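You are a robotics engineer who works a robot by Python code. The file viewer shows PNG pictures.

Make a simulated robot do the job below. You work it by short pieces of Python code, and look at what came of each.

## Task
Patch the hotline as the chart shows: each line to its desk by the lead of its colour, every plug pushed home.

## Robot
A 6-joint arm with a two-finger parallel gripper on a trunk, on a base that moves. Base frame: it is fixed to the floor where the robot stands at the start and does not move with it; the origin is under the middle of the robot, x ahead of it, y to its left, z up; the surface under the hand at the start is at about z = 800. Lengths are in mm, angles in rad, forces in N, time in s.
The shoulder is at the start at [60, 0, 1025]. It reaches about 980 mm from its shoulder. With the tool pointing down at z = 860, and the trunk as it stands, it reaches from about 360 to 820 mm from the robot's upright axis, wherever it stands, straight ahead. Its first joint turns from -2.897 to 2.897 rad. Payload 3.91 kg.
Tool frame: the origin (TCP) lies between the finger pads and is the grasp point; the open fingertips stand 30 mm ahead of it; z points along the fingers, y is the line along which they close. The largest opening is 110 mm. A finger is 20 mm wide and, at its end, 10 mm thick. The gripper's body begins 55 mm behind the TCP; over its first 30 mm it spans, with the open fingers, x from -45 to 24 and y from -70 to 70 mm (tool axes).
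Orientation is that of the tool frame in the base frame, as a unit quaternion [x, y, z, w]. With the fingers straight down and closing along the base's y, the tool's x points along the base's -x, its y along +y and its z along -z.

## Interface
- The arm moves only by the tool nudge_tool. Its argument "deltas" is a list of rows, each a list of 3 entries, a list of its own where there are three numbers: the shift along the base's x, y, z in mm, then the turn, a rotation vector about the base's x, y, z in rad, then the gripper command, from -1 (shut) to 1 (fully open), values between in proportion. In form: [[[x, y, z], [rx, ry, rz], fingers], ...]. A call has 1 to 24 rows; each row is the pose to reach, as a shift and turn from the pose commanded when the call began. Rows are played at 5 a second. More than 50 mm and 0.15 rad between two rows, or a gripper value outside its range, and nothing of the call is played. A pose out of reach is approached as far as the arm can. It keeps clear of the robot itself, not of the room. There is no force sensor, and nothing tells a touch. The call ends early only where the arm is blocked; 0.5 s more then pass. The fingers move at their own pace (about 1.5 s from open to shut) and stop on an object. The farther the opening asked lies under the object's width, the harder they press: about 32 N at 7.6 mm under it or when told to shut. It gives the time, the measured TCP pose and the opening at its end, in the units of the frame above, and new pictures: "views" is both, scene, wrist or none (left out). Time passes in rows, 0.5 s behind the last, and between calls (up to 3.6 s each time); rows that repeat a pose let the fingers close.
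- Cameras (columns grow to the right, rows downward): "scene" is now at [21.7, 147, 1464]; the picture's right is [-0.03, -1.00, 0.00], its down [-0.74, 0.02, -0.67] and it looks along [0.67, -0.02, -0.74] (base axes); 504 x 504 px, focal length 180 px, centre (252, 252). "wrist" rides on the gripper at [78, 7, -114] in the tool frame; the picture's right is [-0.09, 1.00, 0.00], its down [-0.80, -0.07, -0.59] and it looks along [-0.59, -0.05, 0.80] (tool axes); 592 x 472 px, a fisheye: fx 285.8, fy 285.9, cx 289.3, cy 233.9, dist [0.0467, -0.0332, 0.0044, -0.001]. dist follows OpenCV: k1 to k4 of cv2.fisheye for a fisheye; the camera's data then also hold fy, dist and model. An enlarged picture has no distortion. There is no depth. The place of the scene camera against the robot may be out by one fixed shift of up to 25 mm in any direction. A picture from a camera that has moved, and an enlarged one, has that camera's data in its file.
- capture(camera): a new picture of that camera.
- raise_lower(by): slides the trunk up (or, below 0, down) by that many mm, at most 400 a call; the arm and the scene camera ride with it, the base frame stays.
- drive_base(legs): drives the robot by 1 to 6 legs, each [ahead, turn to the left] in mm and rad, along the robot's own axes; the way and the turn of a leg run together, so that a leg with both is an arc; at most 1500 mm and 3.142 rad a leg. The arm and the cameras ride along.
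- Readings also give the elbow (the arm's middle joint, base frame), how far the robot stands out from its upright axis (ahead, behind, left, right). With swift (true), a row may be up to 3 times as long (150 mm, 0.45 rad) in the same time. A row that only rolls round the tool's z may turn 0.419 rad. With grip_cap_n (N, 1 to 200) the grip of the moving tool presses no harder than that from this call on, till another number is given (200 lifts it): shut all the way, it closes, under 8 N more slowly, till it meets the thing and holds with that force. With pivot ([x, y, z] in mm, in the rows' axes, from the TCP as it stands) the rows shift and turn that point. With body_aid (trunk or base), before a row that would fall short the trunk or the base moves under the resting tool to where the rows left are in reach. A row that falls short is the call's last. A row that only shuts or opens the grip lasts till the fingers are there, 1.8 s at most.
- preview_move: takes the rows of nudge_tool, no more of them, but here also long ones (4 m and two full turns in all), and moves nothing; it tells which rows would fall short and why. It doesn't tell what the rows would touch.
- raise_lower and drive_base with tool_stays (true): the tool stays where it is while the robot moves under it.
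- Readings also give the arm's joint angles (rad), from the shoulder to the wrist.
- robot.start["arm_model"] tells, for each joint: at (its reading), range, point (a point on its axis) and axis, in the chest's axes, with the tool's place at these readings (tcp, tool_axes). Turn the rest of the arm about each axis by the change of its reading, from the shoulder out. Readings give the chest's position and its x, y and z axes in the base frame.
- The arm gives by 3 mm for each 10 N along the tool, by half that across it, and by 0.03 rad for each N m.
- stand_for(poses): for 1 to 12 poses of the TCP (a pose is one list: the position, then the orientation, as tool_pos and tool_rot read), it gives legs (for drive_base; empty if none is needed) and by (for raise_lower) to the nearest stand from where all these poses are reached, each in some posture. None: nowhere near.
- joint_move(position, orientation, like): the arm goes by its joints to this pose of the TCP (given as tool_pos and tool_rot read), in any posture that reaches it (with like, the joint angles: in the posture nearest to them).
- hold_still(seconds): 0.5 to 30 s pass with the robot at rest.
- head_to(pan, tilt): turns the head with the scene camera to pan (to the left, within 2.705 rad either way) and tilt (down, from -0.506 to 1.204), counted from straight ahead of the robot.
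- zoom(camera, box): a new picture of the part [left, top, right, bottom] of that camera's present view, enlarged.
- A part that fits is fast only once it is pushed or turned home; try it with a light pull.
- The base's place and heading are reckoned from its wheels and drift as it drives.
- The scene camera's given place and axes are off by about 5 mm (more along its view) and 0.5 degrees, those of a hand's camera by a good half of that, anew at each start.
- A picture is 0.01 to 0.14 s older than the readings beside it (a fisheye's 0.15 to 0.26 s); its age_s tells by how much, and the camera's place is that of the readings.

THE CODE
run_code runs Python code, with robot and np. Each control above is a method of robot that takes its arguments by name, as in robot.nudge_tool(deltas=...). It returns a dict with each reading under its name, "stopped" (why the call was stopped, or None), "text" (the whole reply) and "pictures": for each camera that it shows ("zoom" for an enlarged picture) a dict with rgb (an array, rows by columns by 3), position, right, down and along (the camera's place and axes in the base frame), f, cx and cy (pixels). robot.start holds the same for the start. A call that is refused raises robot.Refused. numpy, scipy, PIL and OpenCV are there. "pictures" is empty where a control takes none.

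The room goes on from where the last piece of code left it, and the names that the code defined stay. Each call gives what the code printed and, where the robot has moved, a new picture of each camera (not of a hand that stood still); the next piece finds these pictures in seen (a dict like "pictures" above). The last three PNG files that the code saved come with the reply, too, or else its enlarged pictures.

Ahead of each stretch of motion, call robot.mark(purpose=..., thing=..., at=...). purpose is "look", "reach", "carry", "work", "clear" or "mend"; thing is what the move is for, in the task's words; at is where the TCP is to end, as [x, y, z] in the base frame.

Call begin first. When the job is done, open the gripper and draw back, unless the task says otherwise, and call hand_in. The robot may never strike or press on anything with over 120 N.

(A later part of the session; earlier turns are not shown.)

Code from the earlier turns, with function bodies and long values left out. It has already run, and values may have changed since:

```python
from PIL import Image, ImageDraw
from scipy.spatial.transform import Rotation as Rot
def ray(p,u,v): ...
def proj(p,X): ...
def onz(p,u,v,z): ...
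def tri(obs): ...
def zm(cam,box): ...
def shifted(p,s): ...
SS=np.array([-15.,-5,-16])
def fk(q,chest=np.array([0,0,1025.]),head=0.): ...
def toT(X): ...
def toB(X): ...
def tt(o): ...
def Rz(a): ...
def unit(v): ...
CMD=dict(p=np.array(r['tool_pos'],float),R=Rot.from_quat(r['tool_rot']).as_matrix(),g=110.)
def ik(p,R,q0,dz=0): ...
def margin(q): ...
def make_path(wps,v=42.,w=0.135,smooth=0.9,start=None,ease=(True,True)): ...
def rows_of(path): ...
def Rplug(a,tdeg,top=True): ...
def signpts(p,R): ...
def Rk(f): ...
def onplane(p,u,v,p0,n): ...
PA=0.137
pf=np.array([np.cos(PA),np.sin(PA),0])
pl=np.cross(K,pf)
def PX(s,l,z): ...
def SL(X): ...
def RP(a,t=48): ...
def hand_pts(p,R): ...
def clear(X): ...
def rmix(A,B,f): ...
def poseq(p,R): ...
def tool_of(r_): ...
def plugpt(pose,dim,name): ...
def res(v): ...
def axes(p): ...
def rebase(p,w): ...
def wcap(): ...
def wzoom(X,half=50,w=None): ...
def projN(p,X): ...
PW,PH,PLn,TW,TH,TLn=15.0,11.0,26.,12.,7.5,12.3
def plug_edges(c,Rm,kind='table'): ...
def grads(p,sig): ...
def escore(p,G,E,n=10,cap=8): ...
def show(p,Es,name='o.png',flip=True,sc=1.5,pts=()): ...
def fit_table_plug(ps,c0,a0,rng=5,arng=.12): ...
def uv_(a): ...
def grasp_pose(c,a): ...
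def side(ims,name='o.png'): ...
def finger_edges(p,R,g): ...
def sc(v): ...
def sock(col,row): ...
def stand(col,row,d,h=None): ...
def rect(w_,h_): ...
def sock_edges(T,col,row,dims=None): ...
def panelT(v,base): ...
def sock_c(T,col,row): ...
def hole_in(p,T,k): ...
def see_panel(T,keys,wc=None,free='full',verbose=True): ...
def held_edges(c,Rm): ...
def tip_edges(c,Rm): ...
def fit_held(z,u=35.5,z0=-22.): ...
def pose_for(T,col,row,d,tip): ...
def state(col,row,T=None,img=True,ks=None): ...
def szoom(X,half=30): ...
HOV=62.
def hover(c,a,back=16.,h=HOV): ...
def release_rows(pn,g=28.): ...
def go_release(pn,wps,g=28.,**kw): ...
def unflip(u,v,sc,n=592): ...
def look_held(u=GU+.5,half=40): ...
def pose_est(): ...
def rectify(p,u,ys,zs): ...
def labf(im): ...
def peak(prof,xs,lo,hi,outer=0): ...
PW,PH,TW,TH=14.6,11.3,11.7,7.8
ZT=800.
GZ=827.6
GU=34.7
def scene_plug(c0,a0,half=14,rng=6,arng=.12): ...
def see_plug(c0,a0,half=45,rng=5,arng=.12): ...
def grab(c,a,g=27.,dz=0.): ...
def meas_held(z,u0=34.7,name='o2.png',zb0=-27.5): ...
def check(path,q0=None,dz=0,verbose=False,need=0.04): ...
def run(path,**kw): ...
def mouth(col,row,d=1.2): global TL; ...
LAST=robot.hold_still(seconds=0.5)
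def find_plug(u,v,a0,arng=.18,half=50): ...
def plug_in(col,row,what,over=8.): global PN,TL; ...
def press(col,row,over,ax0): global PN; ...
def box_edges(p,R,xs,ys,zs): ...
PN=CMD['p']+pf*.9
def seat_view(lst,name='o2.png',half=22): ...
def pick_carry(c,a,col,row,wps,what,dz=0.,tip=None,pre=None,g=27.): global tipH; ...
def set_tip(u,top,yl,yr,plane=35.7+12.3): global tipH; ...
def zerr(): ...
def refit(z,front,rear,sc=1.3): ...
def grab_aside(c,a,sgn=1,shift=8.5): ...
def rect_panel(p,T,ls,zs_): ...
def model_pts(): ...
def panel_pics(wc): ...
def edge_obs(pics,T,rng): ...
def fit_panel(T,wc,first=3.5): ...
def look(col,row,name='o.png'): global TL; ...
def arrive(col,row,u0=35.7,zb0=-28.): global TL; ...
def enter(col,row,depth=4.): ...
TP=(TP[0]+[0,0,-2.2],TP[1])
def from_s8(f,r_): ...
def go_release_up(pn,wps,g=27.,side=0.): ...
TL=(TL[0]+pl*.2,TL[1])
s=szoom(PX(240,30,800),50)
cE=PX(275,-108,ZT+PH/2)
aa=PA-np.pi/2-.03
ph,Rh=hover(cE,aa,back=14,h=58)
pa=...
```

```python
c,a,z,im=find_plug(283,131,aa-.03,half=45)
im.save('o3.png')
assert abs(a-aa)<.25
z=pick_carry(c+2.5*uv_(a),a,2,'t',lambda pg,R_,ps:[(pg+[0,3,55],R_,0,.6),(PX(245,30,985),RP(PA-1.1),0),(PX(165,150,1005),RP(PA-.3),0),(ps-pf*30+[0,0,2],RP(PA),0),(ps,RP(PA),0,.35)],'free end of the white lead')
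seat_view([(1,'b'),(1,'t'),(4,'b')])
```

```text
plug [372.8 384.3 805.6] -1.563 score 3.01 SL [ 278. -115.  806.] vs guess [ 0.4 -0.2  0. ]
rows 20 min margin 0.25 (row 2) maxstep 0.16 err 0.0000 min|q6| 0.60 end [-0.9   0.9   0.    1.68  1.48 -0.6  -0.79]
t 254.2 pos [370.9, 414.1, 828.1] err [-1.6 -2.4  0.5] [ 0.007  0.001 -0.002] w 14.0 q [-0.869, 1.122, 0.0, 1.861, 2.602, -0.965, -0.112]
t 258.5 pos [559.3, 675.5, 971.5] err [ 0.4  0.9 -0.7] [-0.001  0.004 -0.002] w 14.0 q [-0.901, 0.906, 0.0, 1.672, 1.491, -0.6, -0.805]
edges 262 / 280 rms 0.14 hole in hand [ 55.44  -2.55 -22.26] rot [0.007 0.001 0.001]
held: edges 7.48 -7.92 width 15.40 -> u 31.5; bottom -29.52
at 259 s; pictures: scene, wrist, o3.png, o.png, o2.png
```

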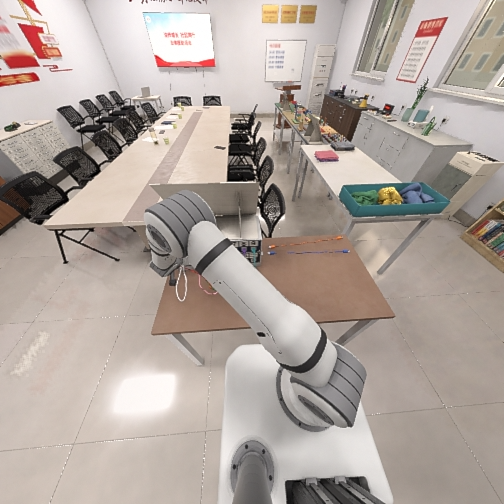

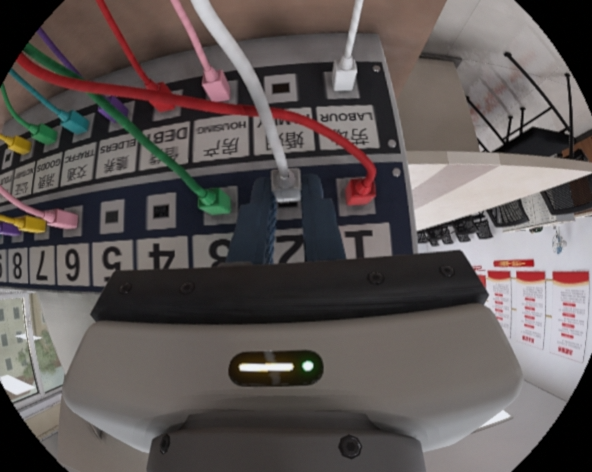

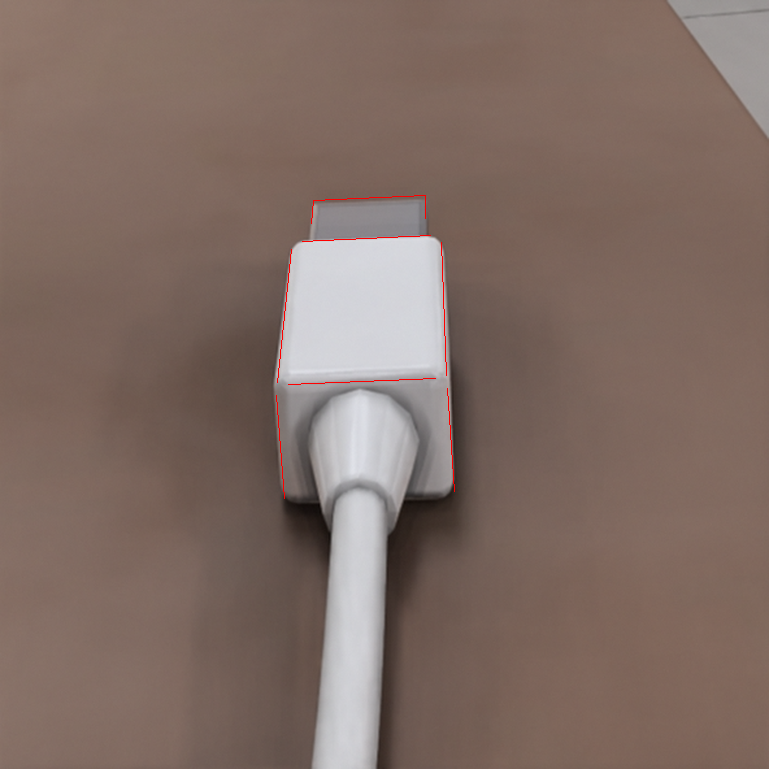

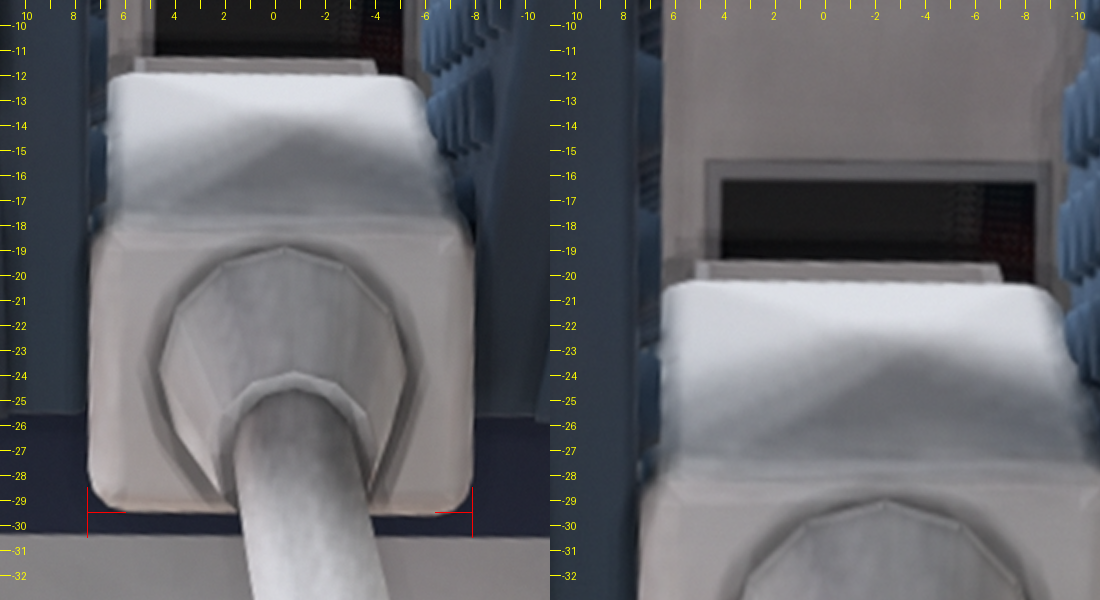

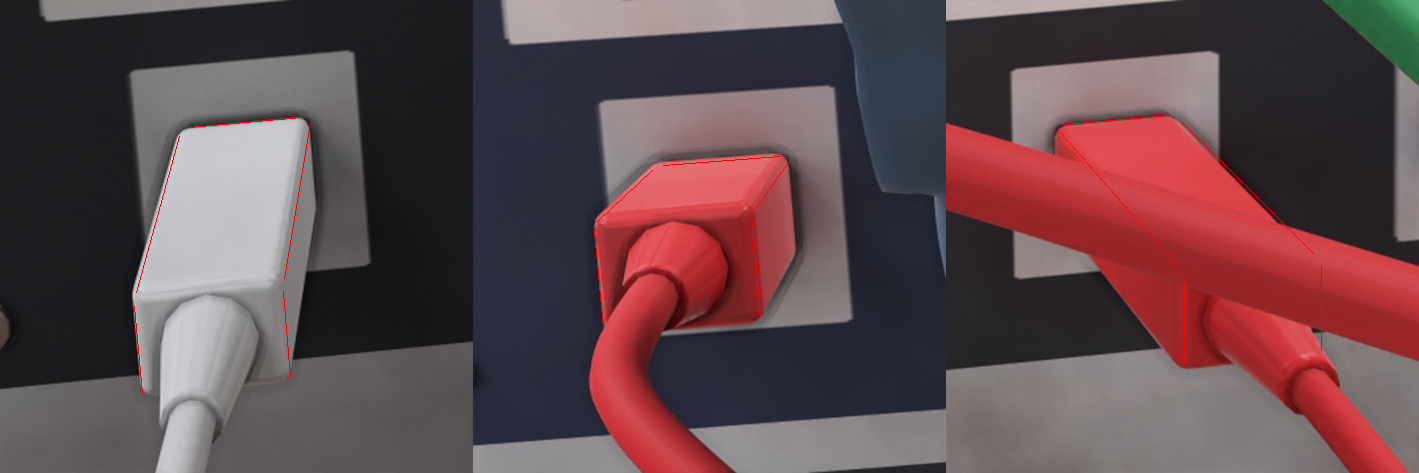

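```python
set_tip(31.7,-19.45,5.15,-7.05)
TL=(TL[0]+pl*.15,TL[1])
e=plug_in(2,'t','white plug into line 2')
```

```text
tipH [ 44.     -0.72  -22.399]
t 259.9 pos [572.9, 674.3, 971.5] err [-2.  -0.8 -0.9] [-0.002  0.008 -0.002] w 14.0 q [-0.878, 0.918, 0.0, 1.641, 1.504, -0.585, -0.843]
edges 260 / 273 rms 0.14 tip->hole [-3.09  0.06 -0.09]
t 261.7 pos [582.7, 675.7, 971.8] err [ 2.  -0.3 -0.5] [-0.002  0.006  0.   ] w 13.9 q [-0.867, 0.927, 0.0, 1.62, 1.506, -0.581, -0.857]
edges 253 / 268 rms 0.15 tip->hole [-12.6    0.08  -0.19]
arm pulls by 2.3 mm
at 262 s; pictures: scene, wrist, o.png
```

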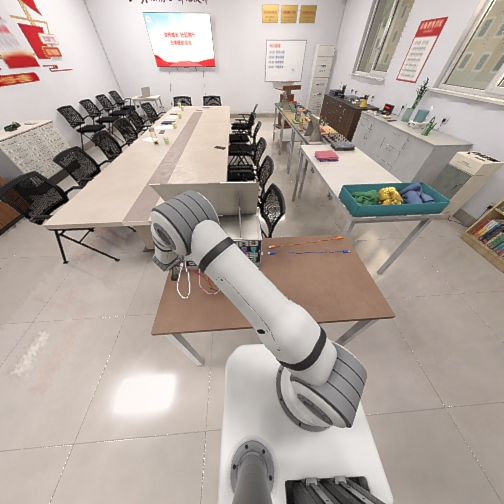

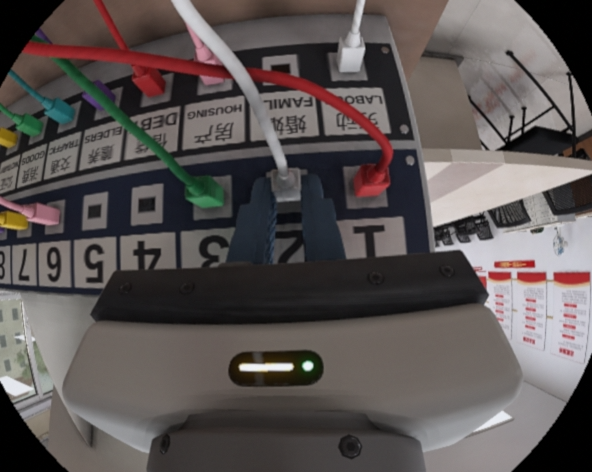

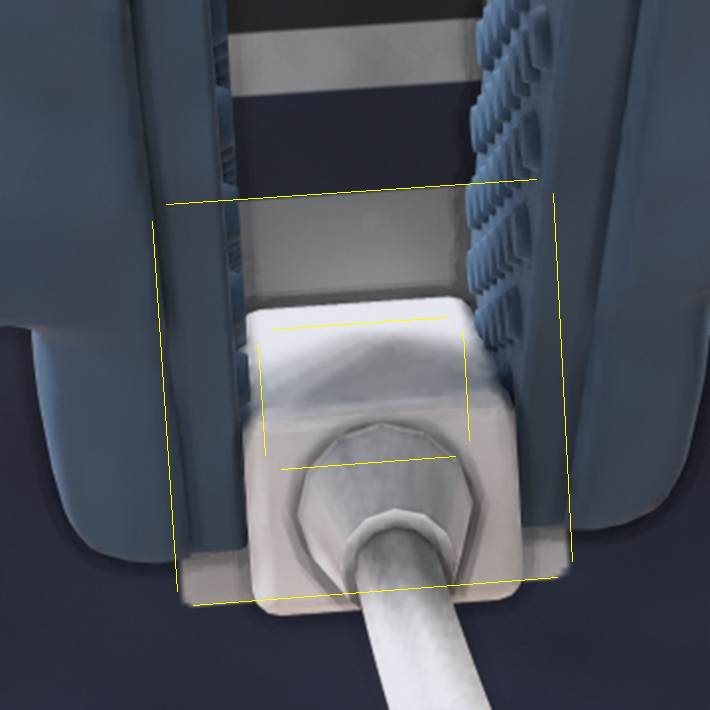

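```python
SSr=Rot.from_rotvec([0,0,0.1]).apply(SS)+np.array([0.2,5.,0])
cB,aB,im1=scene_plug(np.array([757.5,261,805]),1.69,rng=7);print(cB,aB,SL(cB))
cO,aO,im2=scene_plug(np.array([811,255,805]),1.80,rng=7);print(cO,aO,SL(cO))
side([im1,im2])
```

```text
[761.072 261.919 805.65 ] 1.6997135000073489 [ -90.062 -288.888  805.65 ]
[810.828 257.439 805.65 ] 1.9065145695017174 [-138.74  -300.121  805.65 ]
at 262 s; pictures: o.png
```

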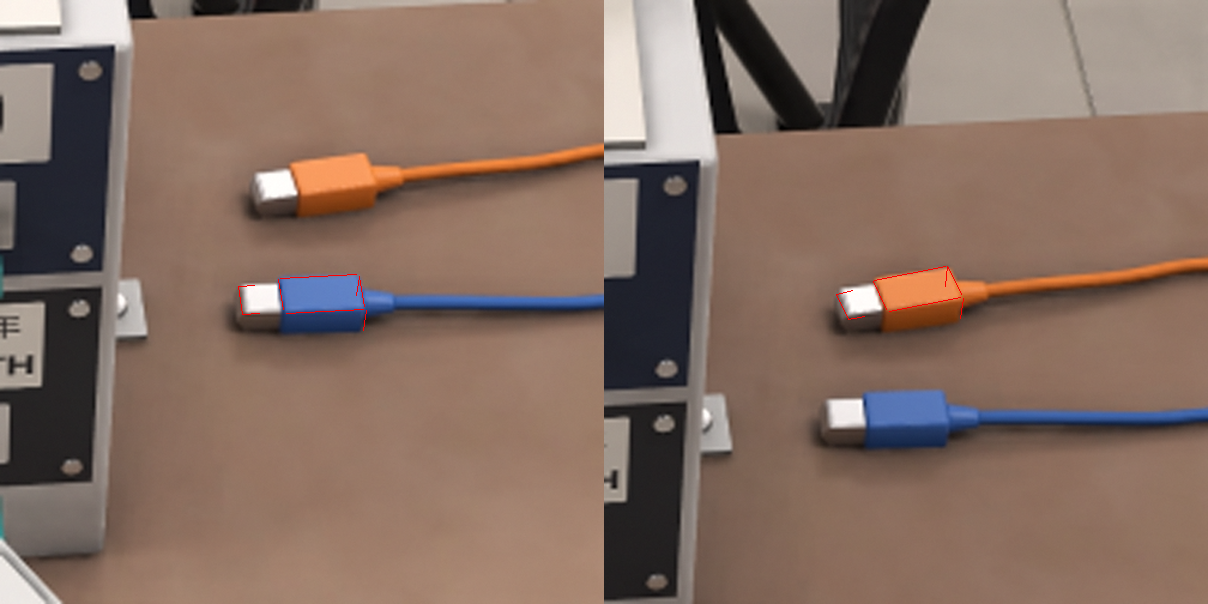

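```python
aB=1.68
ph,Rh=hover(cB,aB,back=12,h=55)
pa=go_release(PN,[(PX(120,60,1020),RP(PA+.05),28),(PX(112,-150,1025),RP(PA+.42),28),(PX(45,-305,995),RP(PA+1.05),28),(ph+[-22,-2,32],RP(aB-.12),28),(ph,Rh,28,.5)])
check(pa)
def box_clear(path):
    return [int(min(min(clear(X)[:2]) for X in hand_pts(p,R))) for p,R,g in path]
print(box_clear(pa))
robot.mark(purpose='reach',thing='blue lead',at=[float(v) for v in grasp_pose(cB,aB)[0]])
run(pa);pose_est()
c,a,z,im=see_plug(cB,aB,rng=6,arng=.12)
s=szoom(PX(120,20,850),52);show(s,[],'o2.png',False,1.7)
```

```text
rows 24 min margin 0.13 (row 11) maxstep 0.33 err 0.0000 min|q6| 0.58 end [ 0.26  1.32  0.    1.02 -2.29 -1.25  0.82]
[0, 0, 8, 21, 40, 61, 77, 84, 82, 79, 75, 70, 60, 47, 32, 36, 53, 54, 52, 60, 68, 73, 74, 75]
t 267.2 pos [765.5, 214.5, 881.8] err [-0.7 -1.  -0.8] [-0.003 -0.003  0.001] w 27.6 q [0.265, 1.316, 0.0, 1.023, -2.288, -1.243, 0.817]
err tool [-0.7 -1.  -0.8] cam [ 0.2 -1.5 -1.2] fk [-0.8 -0.4 -0.6]
plug [761.1 265.  805.6] 1.661 score 2.66 SL [ -90. -286.  806.] vs guess [ 3.  -0.3  0. ]
at 267 s; pictures: scene, wrist, o.png, o2.png
```

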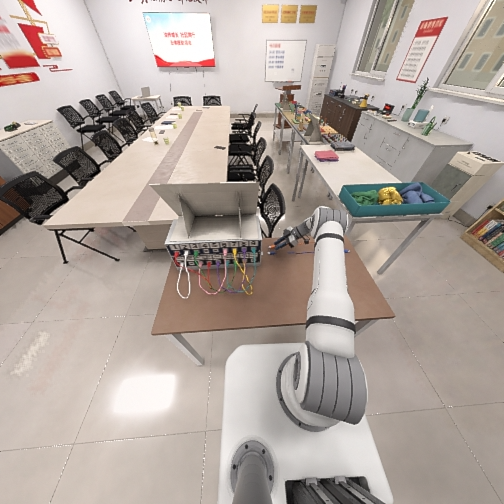

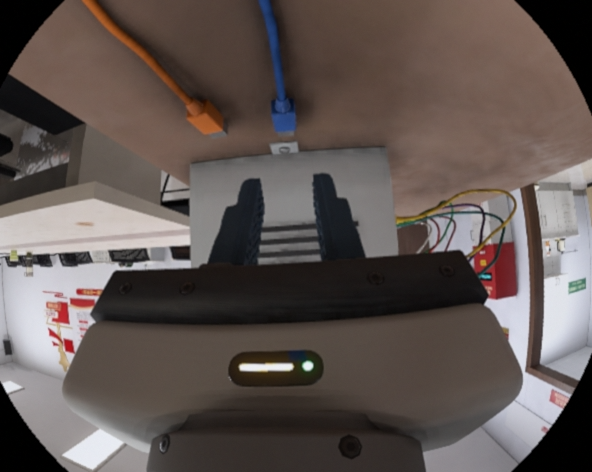

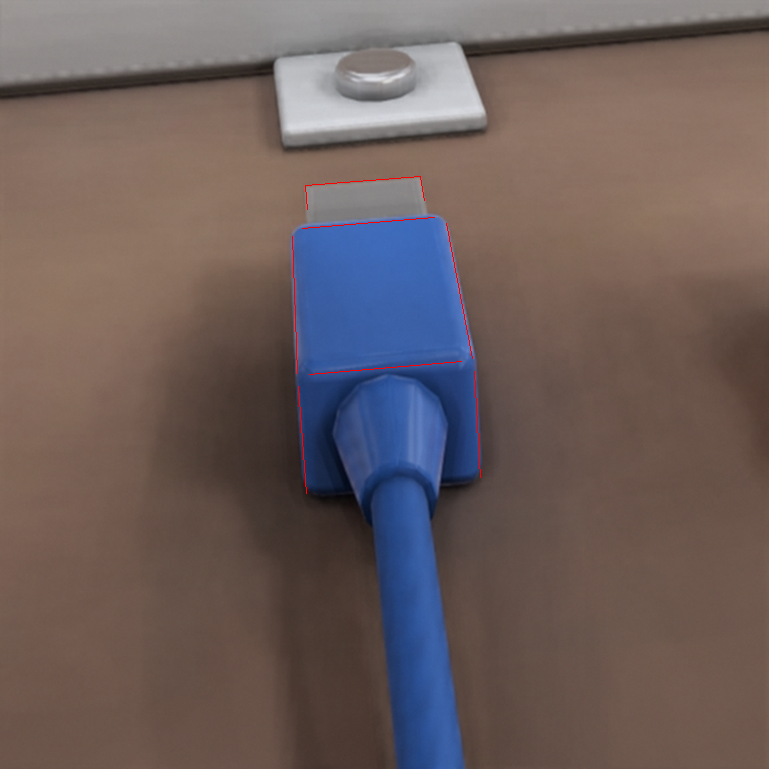

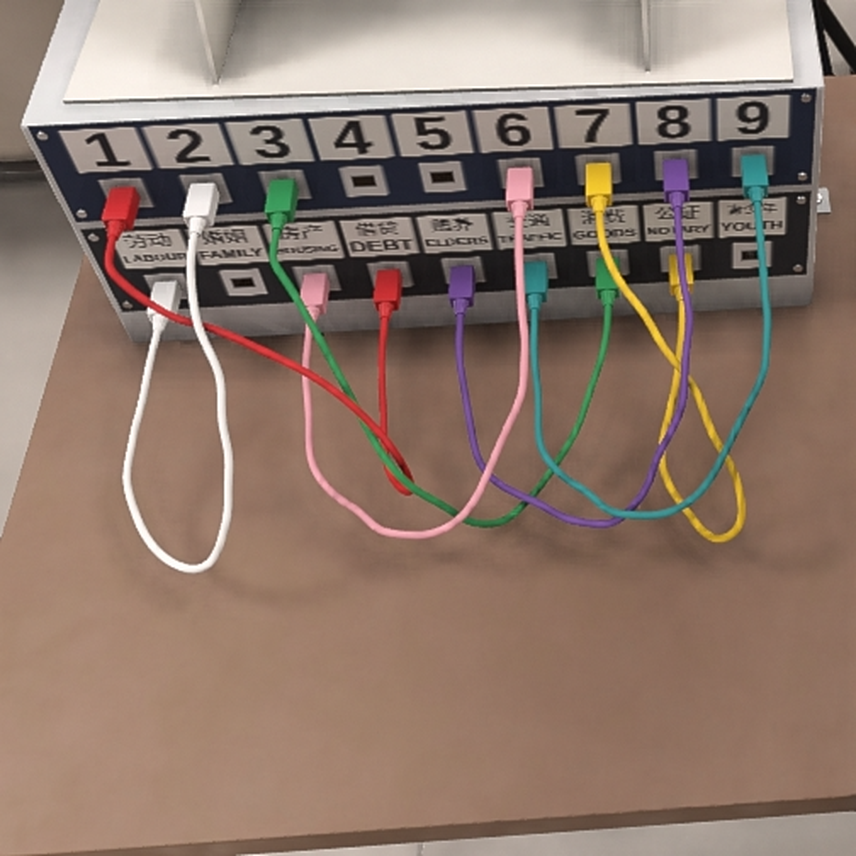

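```python
z=pick_carry(c-.5*uv_(a),a,9,'b',lambda pg,R_,ps:[(pg+[-14,-6,40],R_,0,.6),(PX(40,-335,885),RP(PA+1.1),0),(PX(115,-280,890),RP(PA+.35),0),(ps-pf*38-pl*38+[0,0,5],RP(PA),0),(ps-pf*8-pl*26,RP(PA),0,.6),(ps-pf*4,RP(PA),0,.35),(ps,RP(PA),0,.1)],'blue lead',dz=0.2,tip=np.array([50.,-.4,-22.6]))
```

```text
rows 21 min margin 0.18 (row 13) maxstep 0.24 err 0.0000 min|q6| 0.80 end [-0.3   0.94  0.    2.21  0.26 -0.85  0.  ]
t 269.1 pos [763.7, 229.1, 827.0] err [-0.6 -0.8 -0.8] [-0.    -0.002  0.005] w 13.7 q [0.246, 1.421, 0.0, 0.963, -2.255, -1.196, 0.799]
t 273.4 pos [602.6, 346.9, 880.7] err [ 0.6 -0.2 -1.4] [ 0.001  0.005 -0.003] w 13.7 q [-0.304, 0.942, 0.0, 2.208, 0.267, -0.843, 0.005]
edges 51 / 52 rms 0.11 hole in hand [ 57.89  -1.06 -22.31] rot [ 0.003  0.004 -0.006]
held: edges 7.36 -7.60 width 14.96 -> u 35.6; bottom -28.00
at 273 s; pictures: scene, wrist, o.png
```

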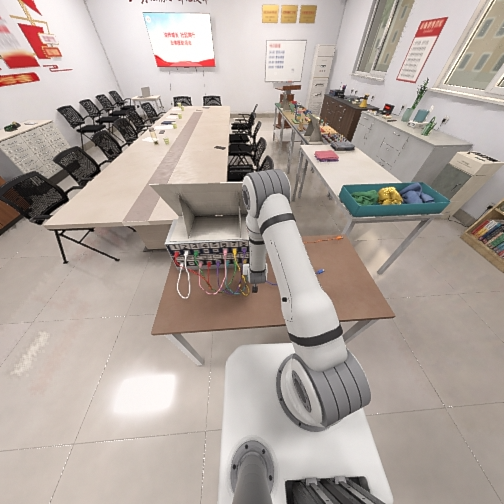

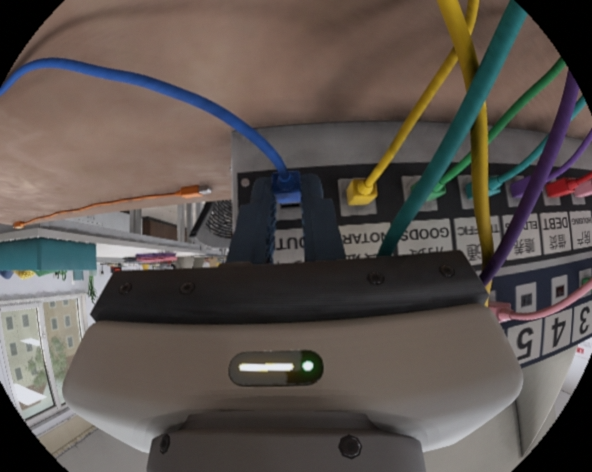

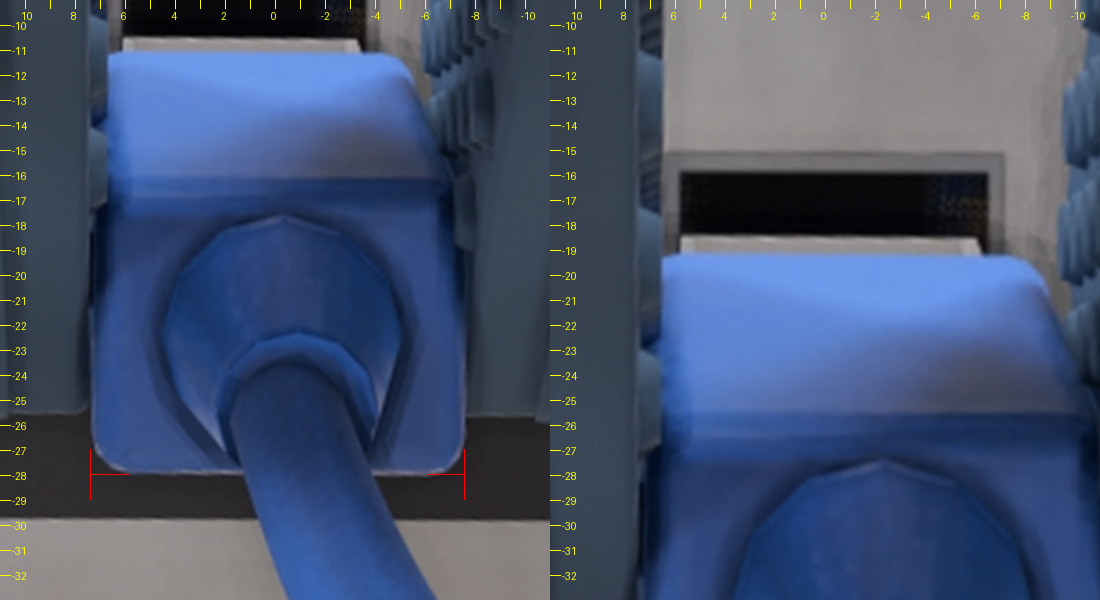

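```python
set_tip(35.8,-18.45,5.8,-6.2)
e=plug_in(9,'b','blue plug into YOUTH')
s=szoom(PX(20,-540,800),30);show(s,[],'o2.png',False,1.3)
```

```text
tipH [ 48.1    -0.154 -22.271]
t 274.7 pos [614.9, 346.6, 881.4] err [-1.4 -1.6 -0.7] [-0.003  0.01   0.   ] w 13.7 q [-0.291, 0.944, 0.0, 2.175, 0.26, -0.808, -0.007]
edges 56 / 57 rms 0.1 tip->hole [-3.93 -0.02  0.36]
t 276.5 pos [622.9, 348.7, 880.6] err [ 0.8 -0.2 -1.9] [ 0.     0.006 -0.001] w 13.7 q [-0.29, 0.949, 0.0, 2.149, 0.267, -0.792, -0.014]
edges 56 / 57 rms 0.1 tip->hole [-13.84  -0.38   0.25]
arm pulls by 3.5 mm
at 277 s; pictures: scene, wrist, o.png, o2.png
```

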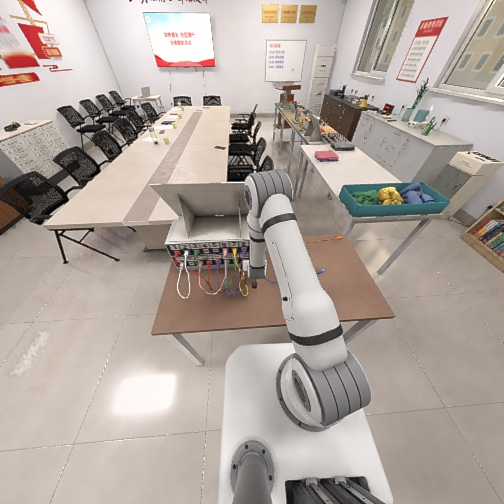

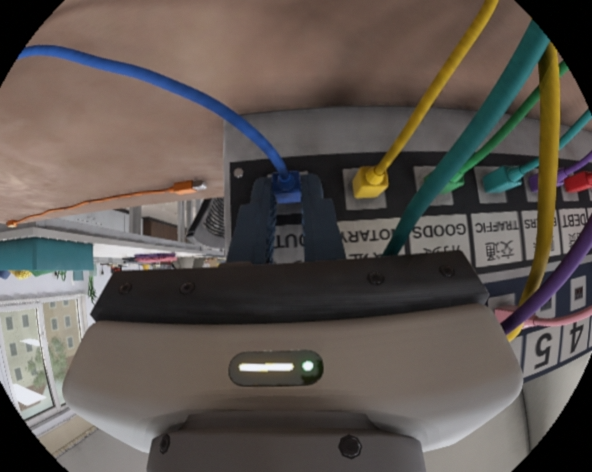

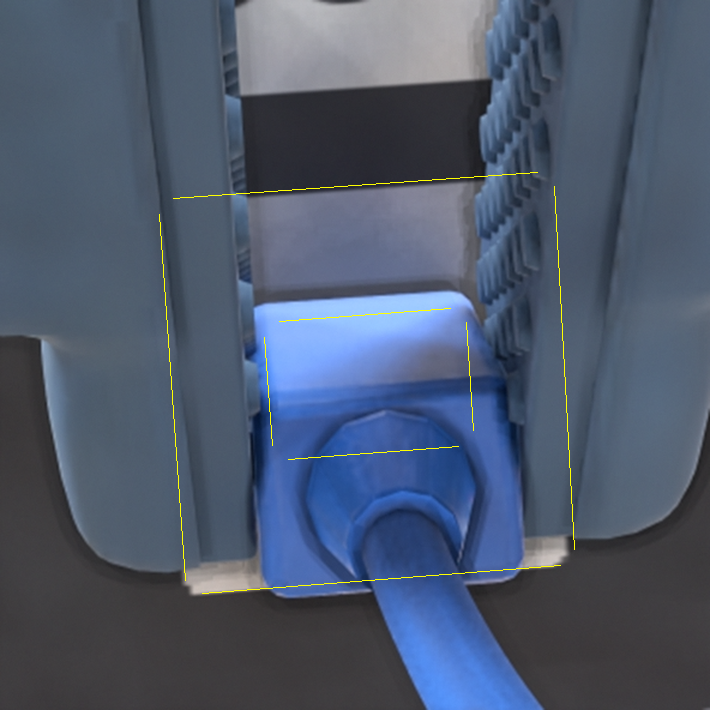

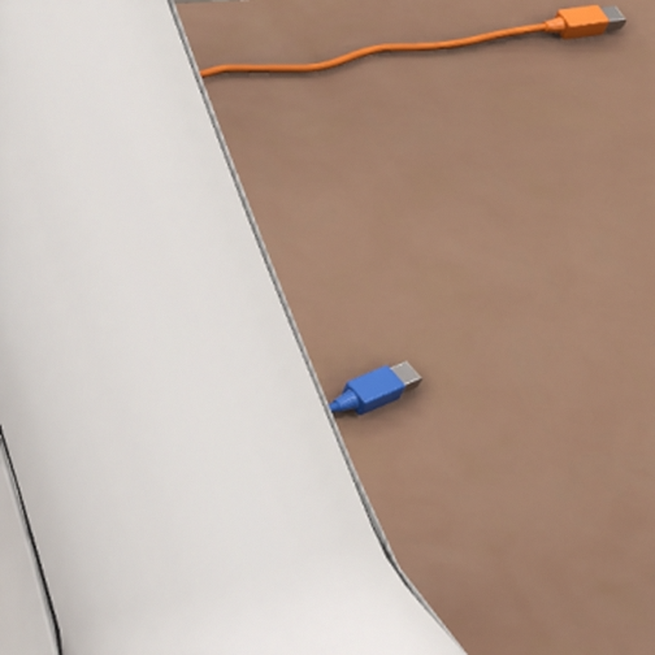

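```python
import inspect
sfull=shifted(robot.capture(camera='scene')['pictures']['scene'],SSr)
Image.fromarray(sfull['rgb']).resize((1008,1008),Image.LANCZOS).save('a.png')
s=szoom(PX(60,-560,810),45)
Image.fromarray(s['rgb']).resize((int(s['rgb'].shape[1]*1.6),int(s['rgb'].shape[0]*1.6)),Image.LANCZOS).save('b.png')
s2=szoom(PX(80,0,880),62)
Image.fromarray(s2['rgb']).resize((int(s2['rgb'].shape[1]*2),int(s2['rgb'].shape[0]*2)),Image.LANCZOS).save('c.png')
print(s['rgb'].shape, LAST['joint angles'], SL(CMD['p']))
```

```text
(504, 504, 3) [-0.29, 0.949, 0.0, 2.149, 0.267, -0.792, -0.014] [  35.758 -183.701  882.471]
at 277 s; pictures: a.png, b.png, c.png
```

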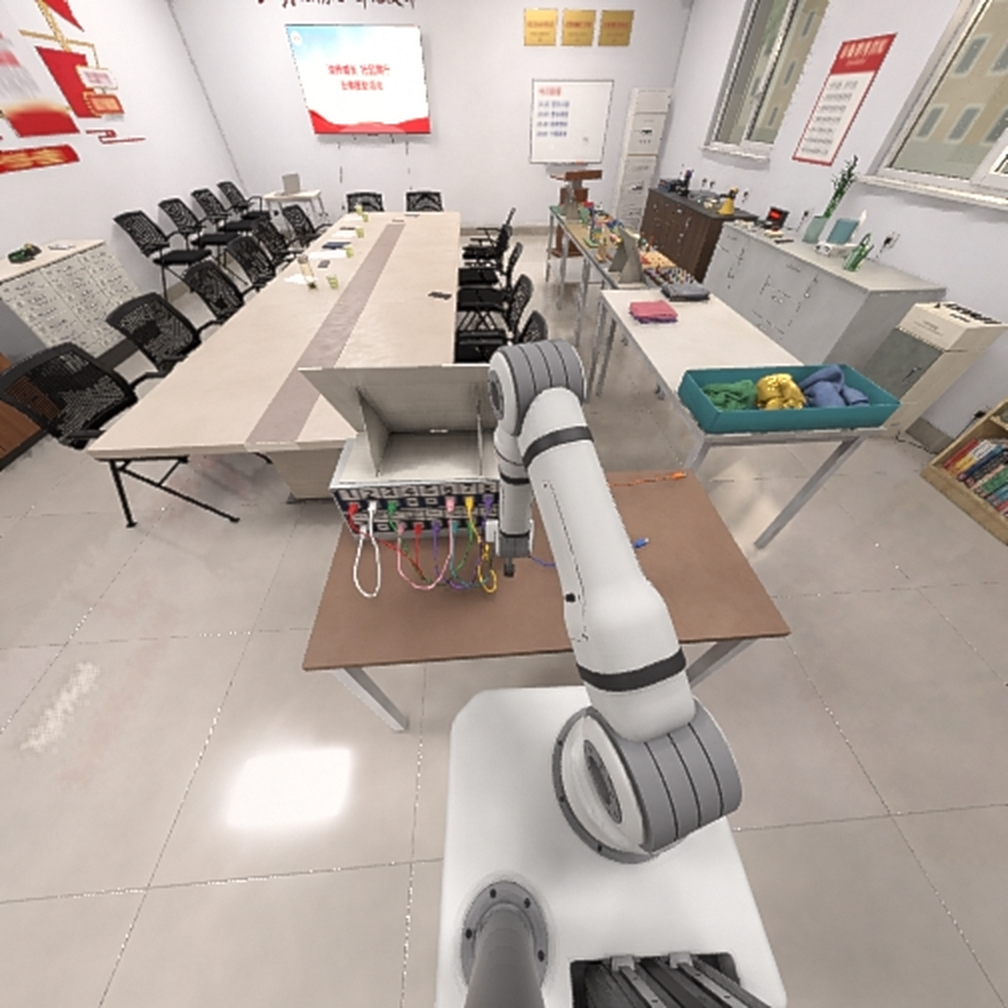

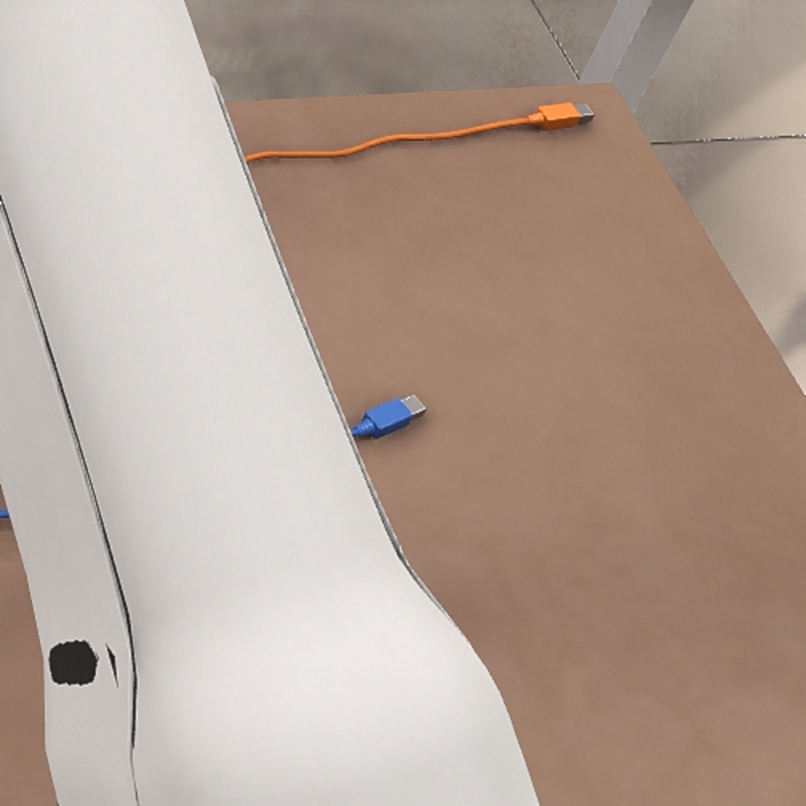

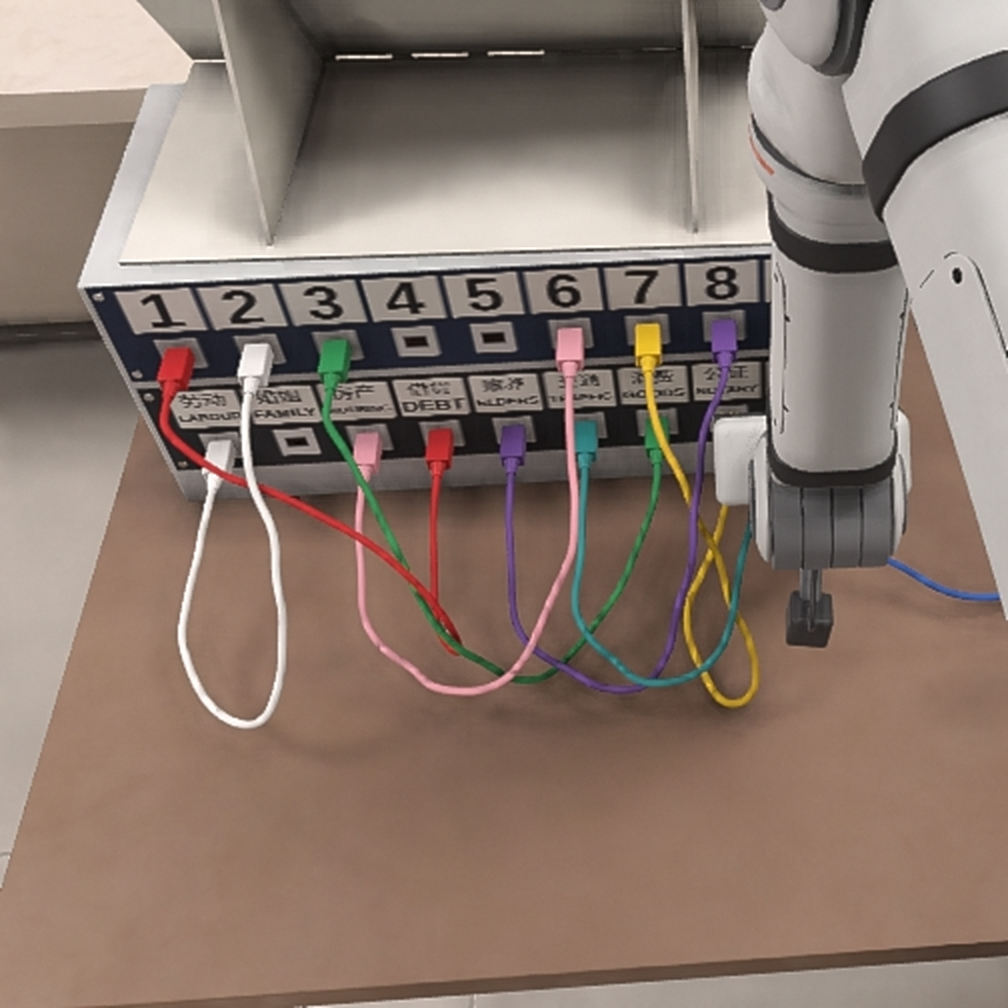

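```python
f_=onz(s,404/1.6,407/1.6,ZT+PH);r_=onz(s,370/1.6,420/1.6,ZT+PH)
print(f_,r_,np.linalg.norm(f_-r_),np.arctan2(*(f_-r_)[1::-1]))
a0=np.arctan2(*(f_-r_)[1::-1]);c0=f_.copy();c0[2]=ZT+PH/2
cB,aB,im=scene_plug(c0,a0,14,4,.18)
im.save('a.png');print(cB,aB,SL(cB),aB-PA)
wc=wcap();Image.fromarray(wc[1]['rgb']).rotate(180).resize((1184,944),Image.LANCZOS).save('b.png')
print(HOV,GU,GZ,PLn,TLn,PW,PH)
```

```text
[649.429 -24.293 811.3  ] [638.078  -1.834 811.3  ] 25.16443556763284 -1.1028170824405914
[650.212 -25.713 805.65 ] -1.0524254361098915 [  59.042 -558.684  805.65 ] -1.1894254361098915
62.0 34.7 827.6 26.0 12.3 14.6 11.3
at 277 s; pictures: a.png, b.png
```

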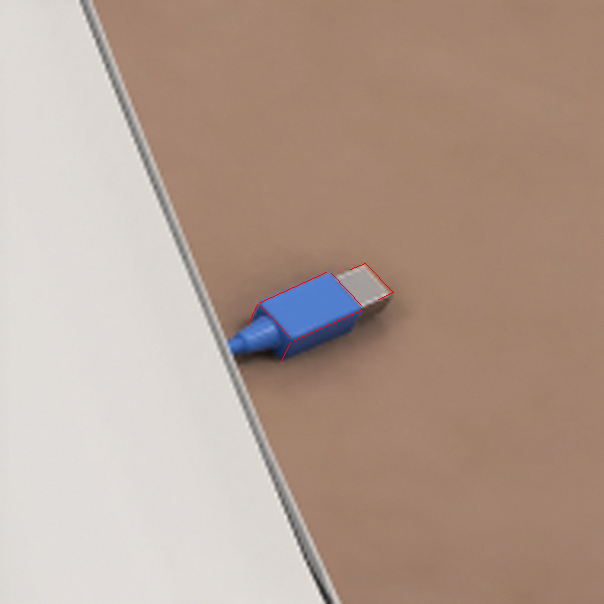

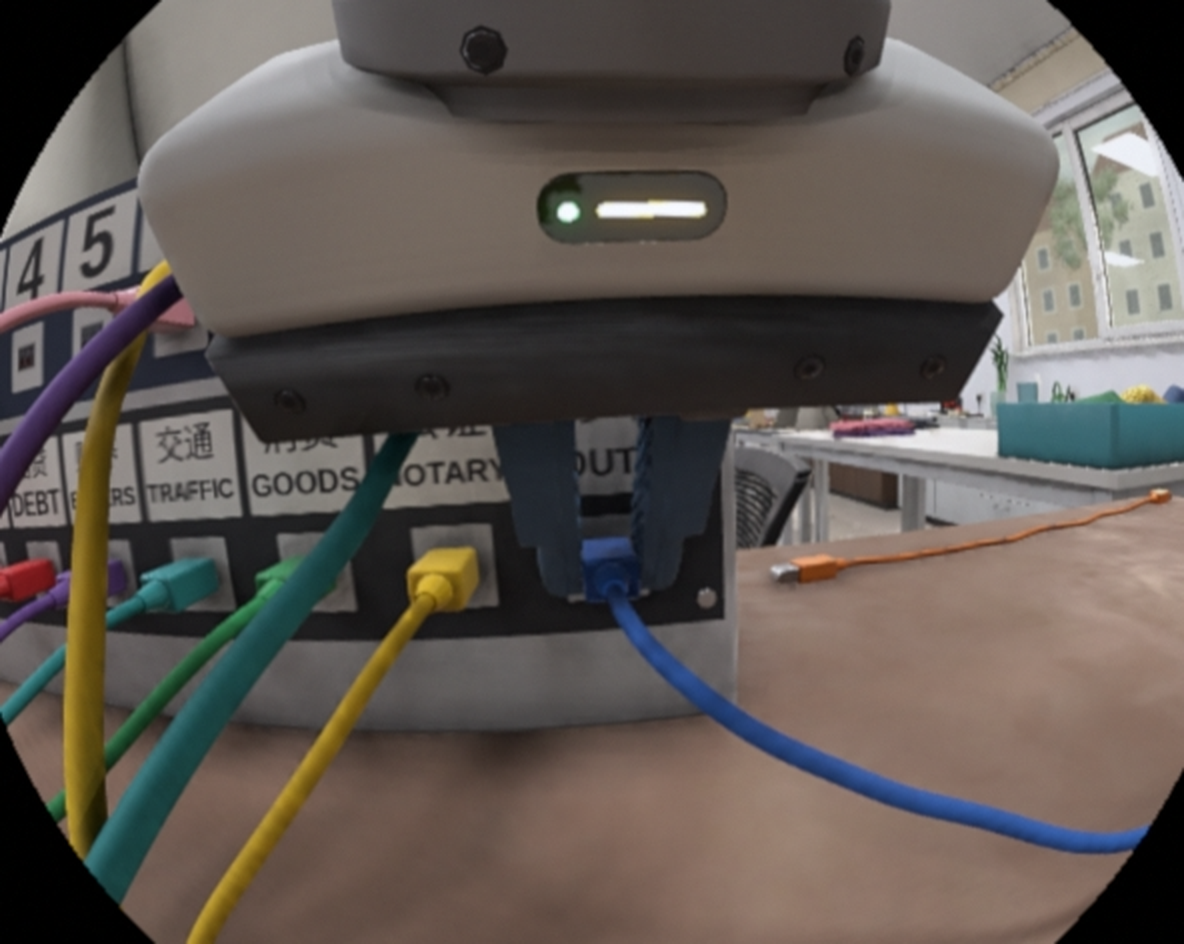

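```python
ph,Rh=hover(cB,aB)
pa=go_release(PN,[(PX(105,-235,925),RP(PA-.08),27,.8),(PX(105,-400,920),RP(-.6),27),(ph,Rh,27,.8)],g=27.)
check(pa);print(box_clear(pa))
robot.mark(purpose='reach',thing='free plug of the blue lead',at=[float(v) for v in ph])
run(pa)
c,a,z,im=see_plug(cB,aB,45,4,.12)
wc=wcap();Image.fromarray(wc[1]['rgb']).rotate(180).resize((1184,944),Image.LANCZOS).save('b.png')
```

```text
rows 17 min margin 0.16 (row 7) maxstep 0.10 err 0.0000 min|q6| 0.76 end [ 0.16  0.96  0.    2.02  1.14 -0.76 -0.21]
[4, 4, 12, 25, 43, 59, 67, 72, 91, 101, 114, 129, 135, 141, 132, 125, 123]
t 280.5 pos [624.6, 16.3, 888.3] err [-0.5 -2.  -1.3] [ 0.005 -0.     0.002] w 26.9 q [0.166, 0.956, 0.0, 2.018, 1.127, -0.747, -0.202]
plug [650.1 -27.1 805.6] -1.086 score 2.85 SL [  59. -560.  806.] vs guess [ 1.2 -0.7  0. ]
at 281 s; pictures: scene, wrist, o.png, b.png
```

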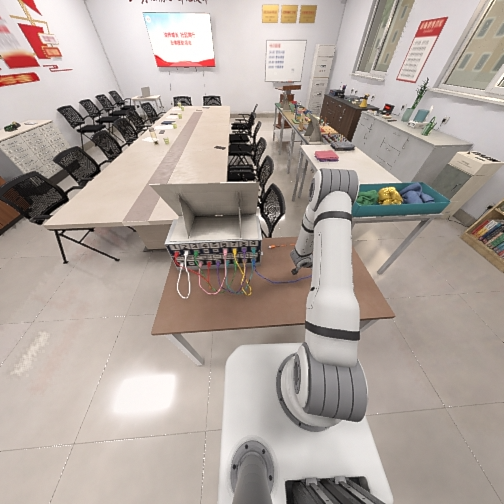

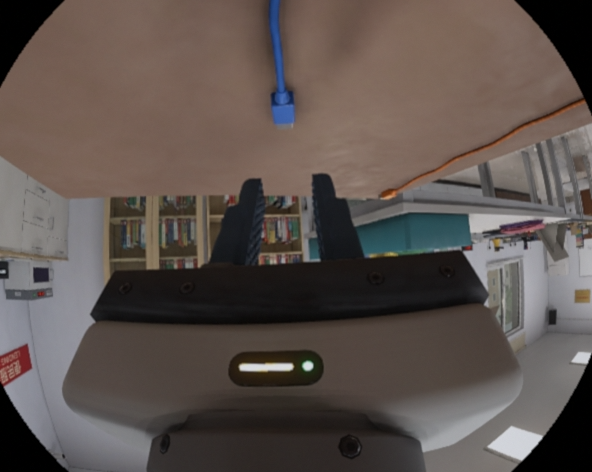

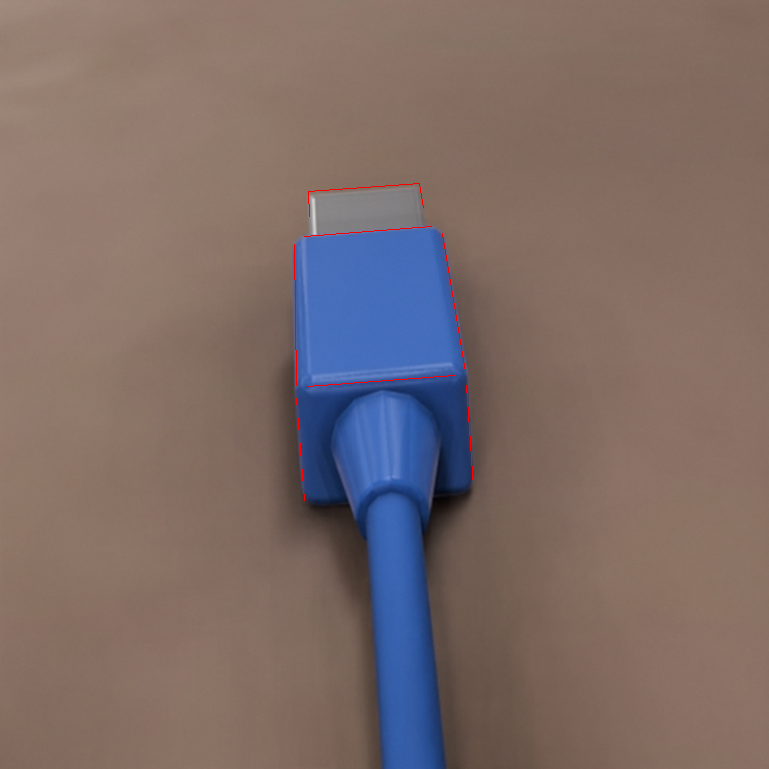

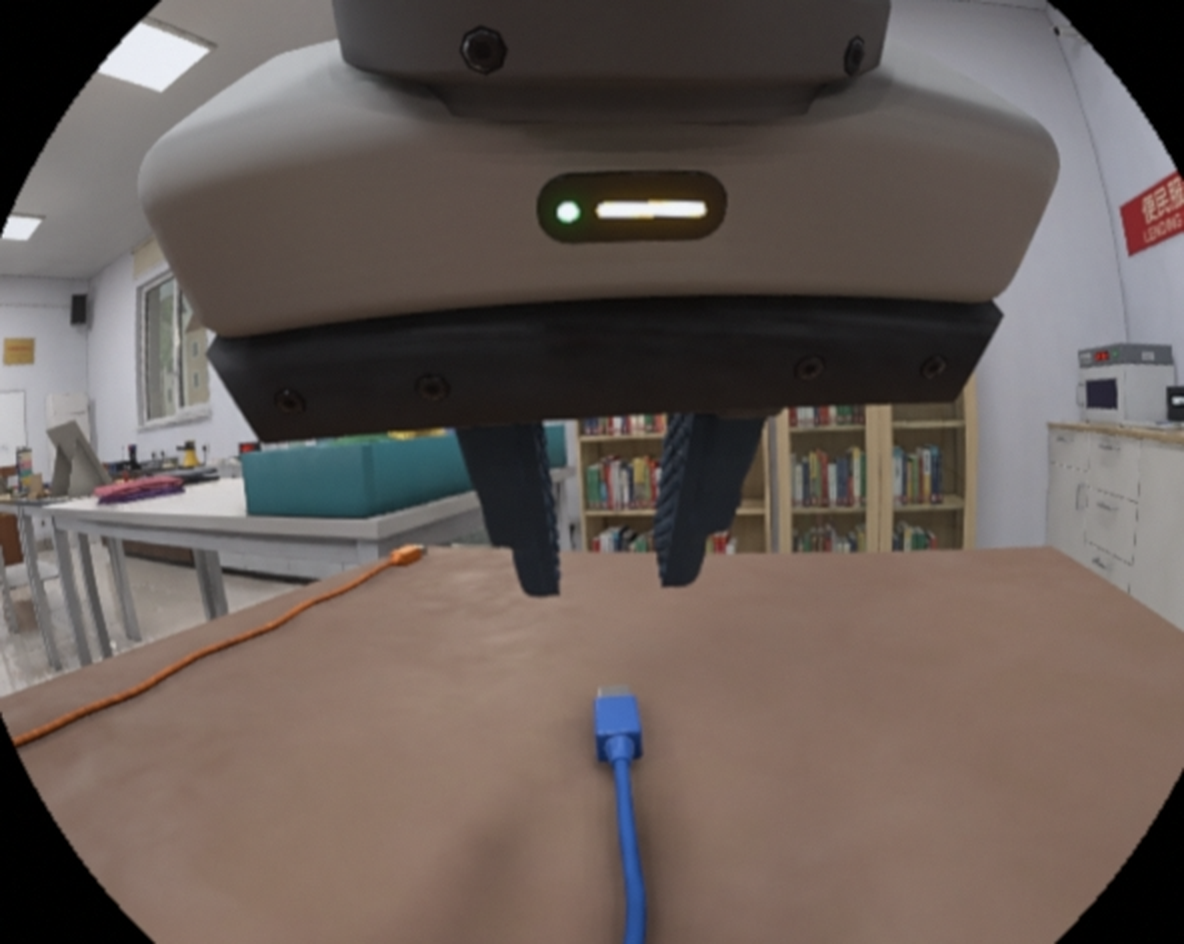

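```python
c=c+1.0*uv_(a)
def wB(pg,R_,ps):
    return [(pg+[0,0,40]-4*uv_(a),R_,0,.7),(PX(90,-440,930),RP(-.65),0),(PX(92,-280,1000),RP(-.1),0),(PX(90,-100,1018),RP(PA),0),(ps-pf*34+[0,0,26]-pl*6,RP(PA),0,.8),(ps-pf*26,RP(PA),0,.5),(ps,RP(PA),0,.35)]
pg,R_=grasp_pose(c,a);ps=pose_for(TP,5,'t',7,np.array([GU+1+TLn,-.3,-22.7]))
pa=make_path(wB(pg,R_,ps),start=(pg,R_,0));check(pa);print(box_clear(pa))
z=pick_carry(c,a,5,'t',wB,'blue lead to line 5')
wc=wcap();Image.fromarray(wc[1]['rgb']).rotate(180).resize((1184,944),Image.LANCZOS).save('b.png')
```

```text
rows 22 min margin 0.14 (row 9) maxstep 0.13 err 0.0000 min|q6| 0.60 end [-0.7   0.77  0.    2.02  0.96 -0.6  -0.38]
[125, 125, 130, 146, 141, 133, 112, 95, 80, 58, 56, 57, 59, 60, 60, 59, 58, 55, 47, 36, 28, 24]
rows 23 min margin 0.14 (row 10) maxstep 0.16 err 0.0000 min|q6| 0.60 end [-0.7   0.77  0.    2.02  0.96 -0.6  -0.38]
t 282.8 pos [633.4, 2.8, 828.0] err [-1.   0.1  0.4] [ 0.004  0.002 -0.004] w 14.0 q [0.185, 1.117, 0.0, 1.892, 1.119, -0.77, -0.162]
t 287.7 pos [578.7, 534.1, 971.4] err [ 0.5 -0.2 -0.8] [-0.005  0.003  0.001] w 14.0 q [-0.702, 0.778, 0.0, 2.018, 0.963, -0.593, -0.387]
edges 369 / 411 rms 0.12 hole in hand [ 55.38  -1.78 -21.92] rot [ 0.008  0.001 -0.001]
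held: edges 7.40 -7.68 width 15.08 -> u 34.4; bottom -28.48
at 288 s; pictures: scene, wrist, o.png, b.png
```

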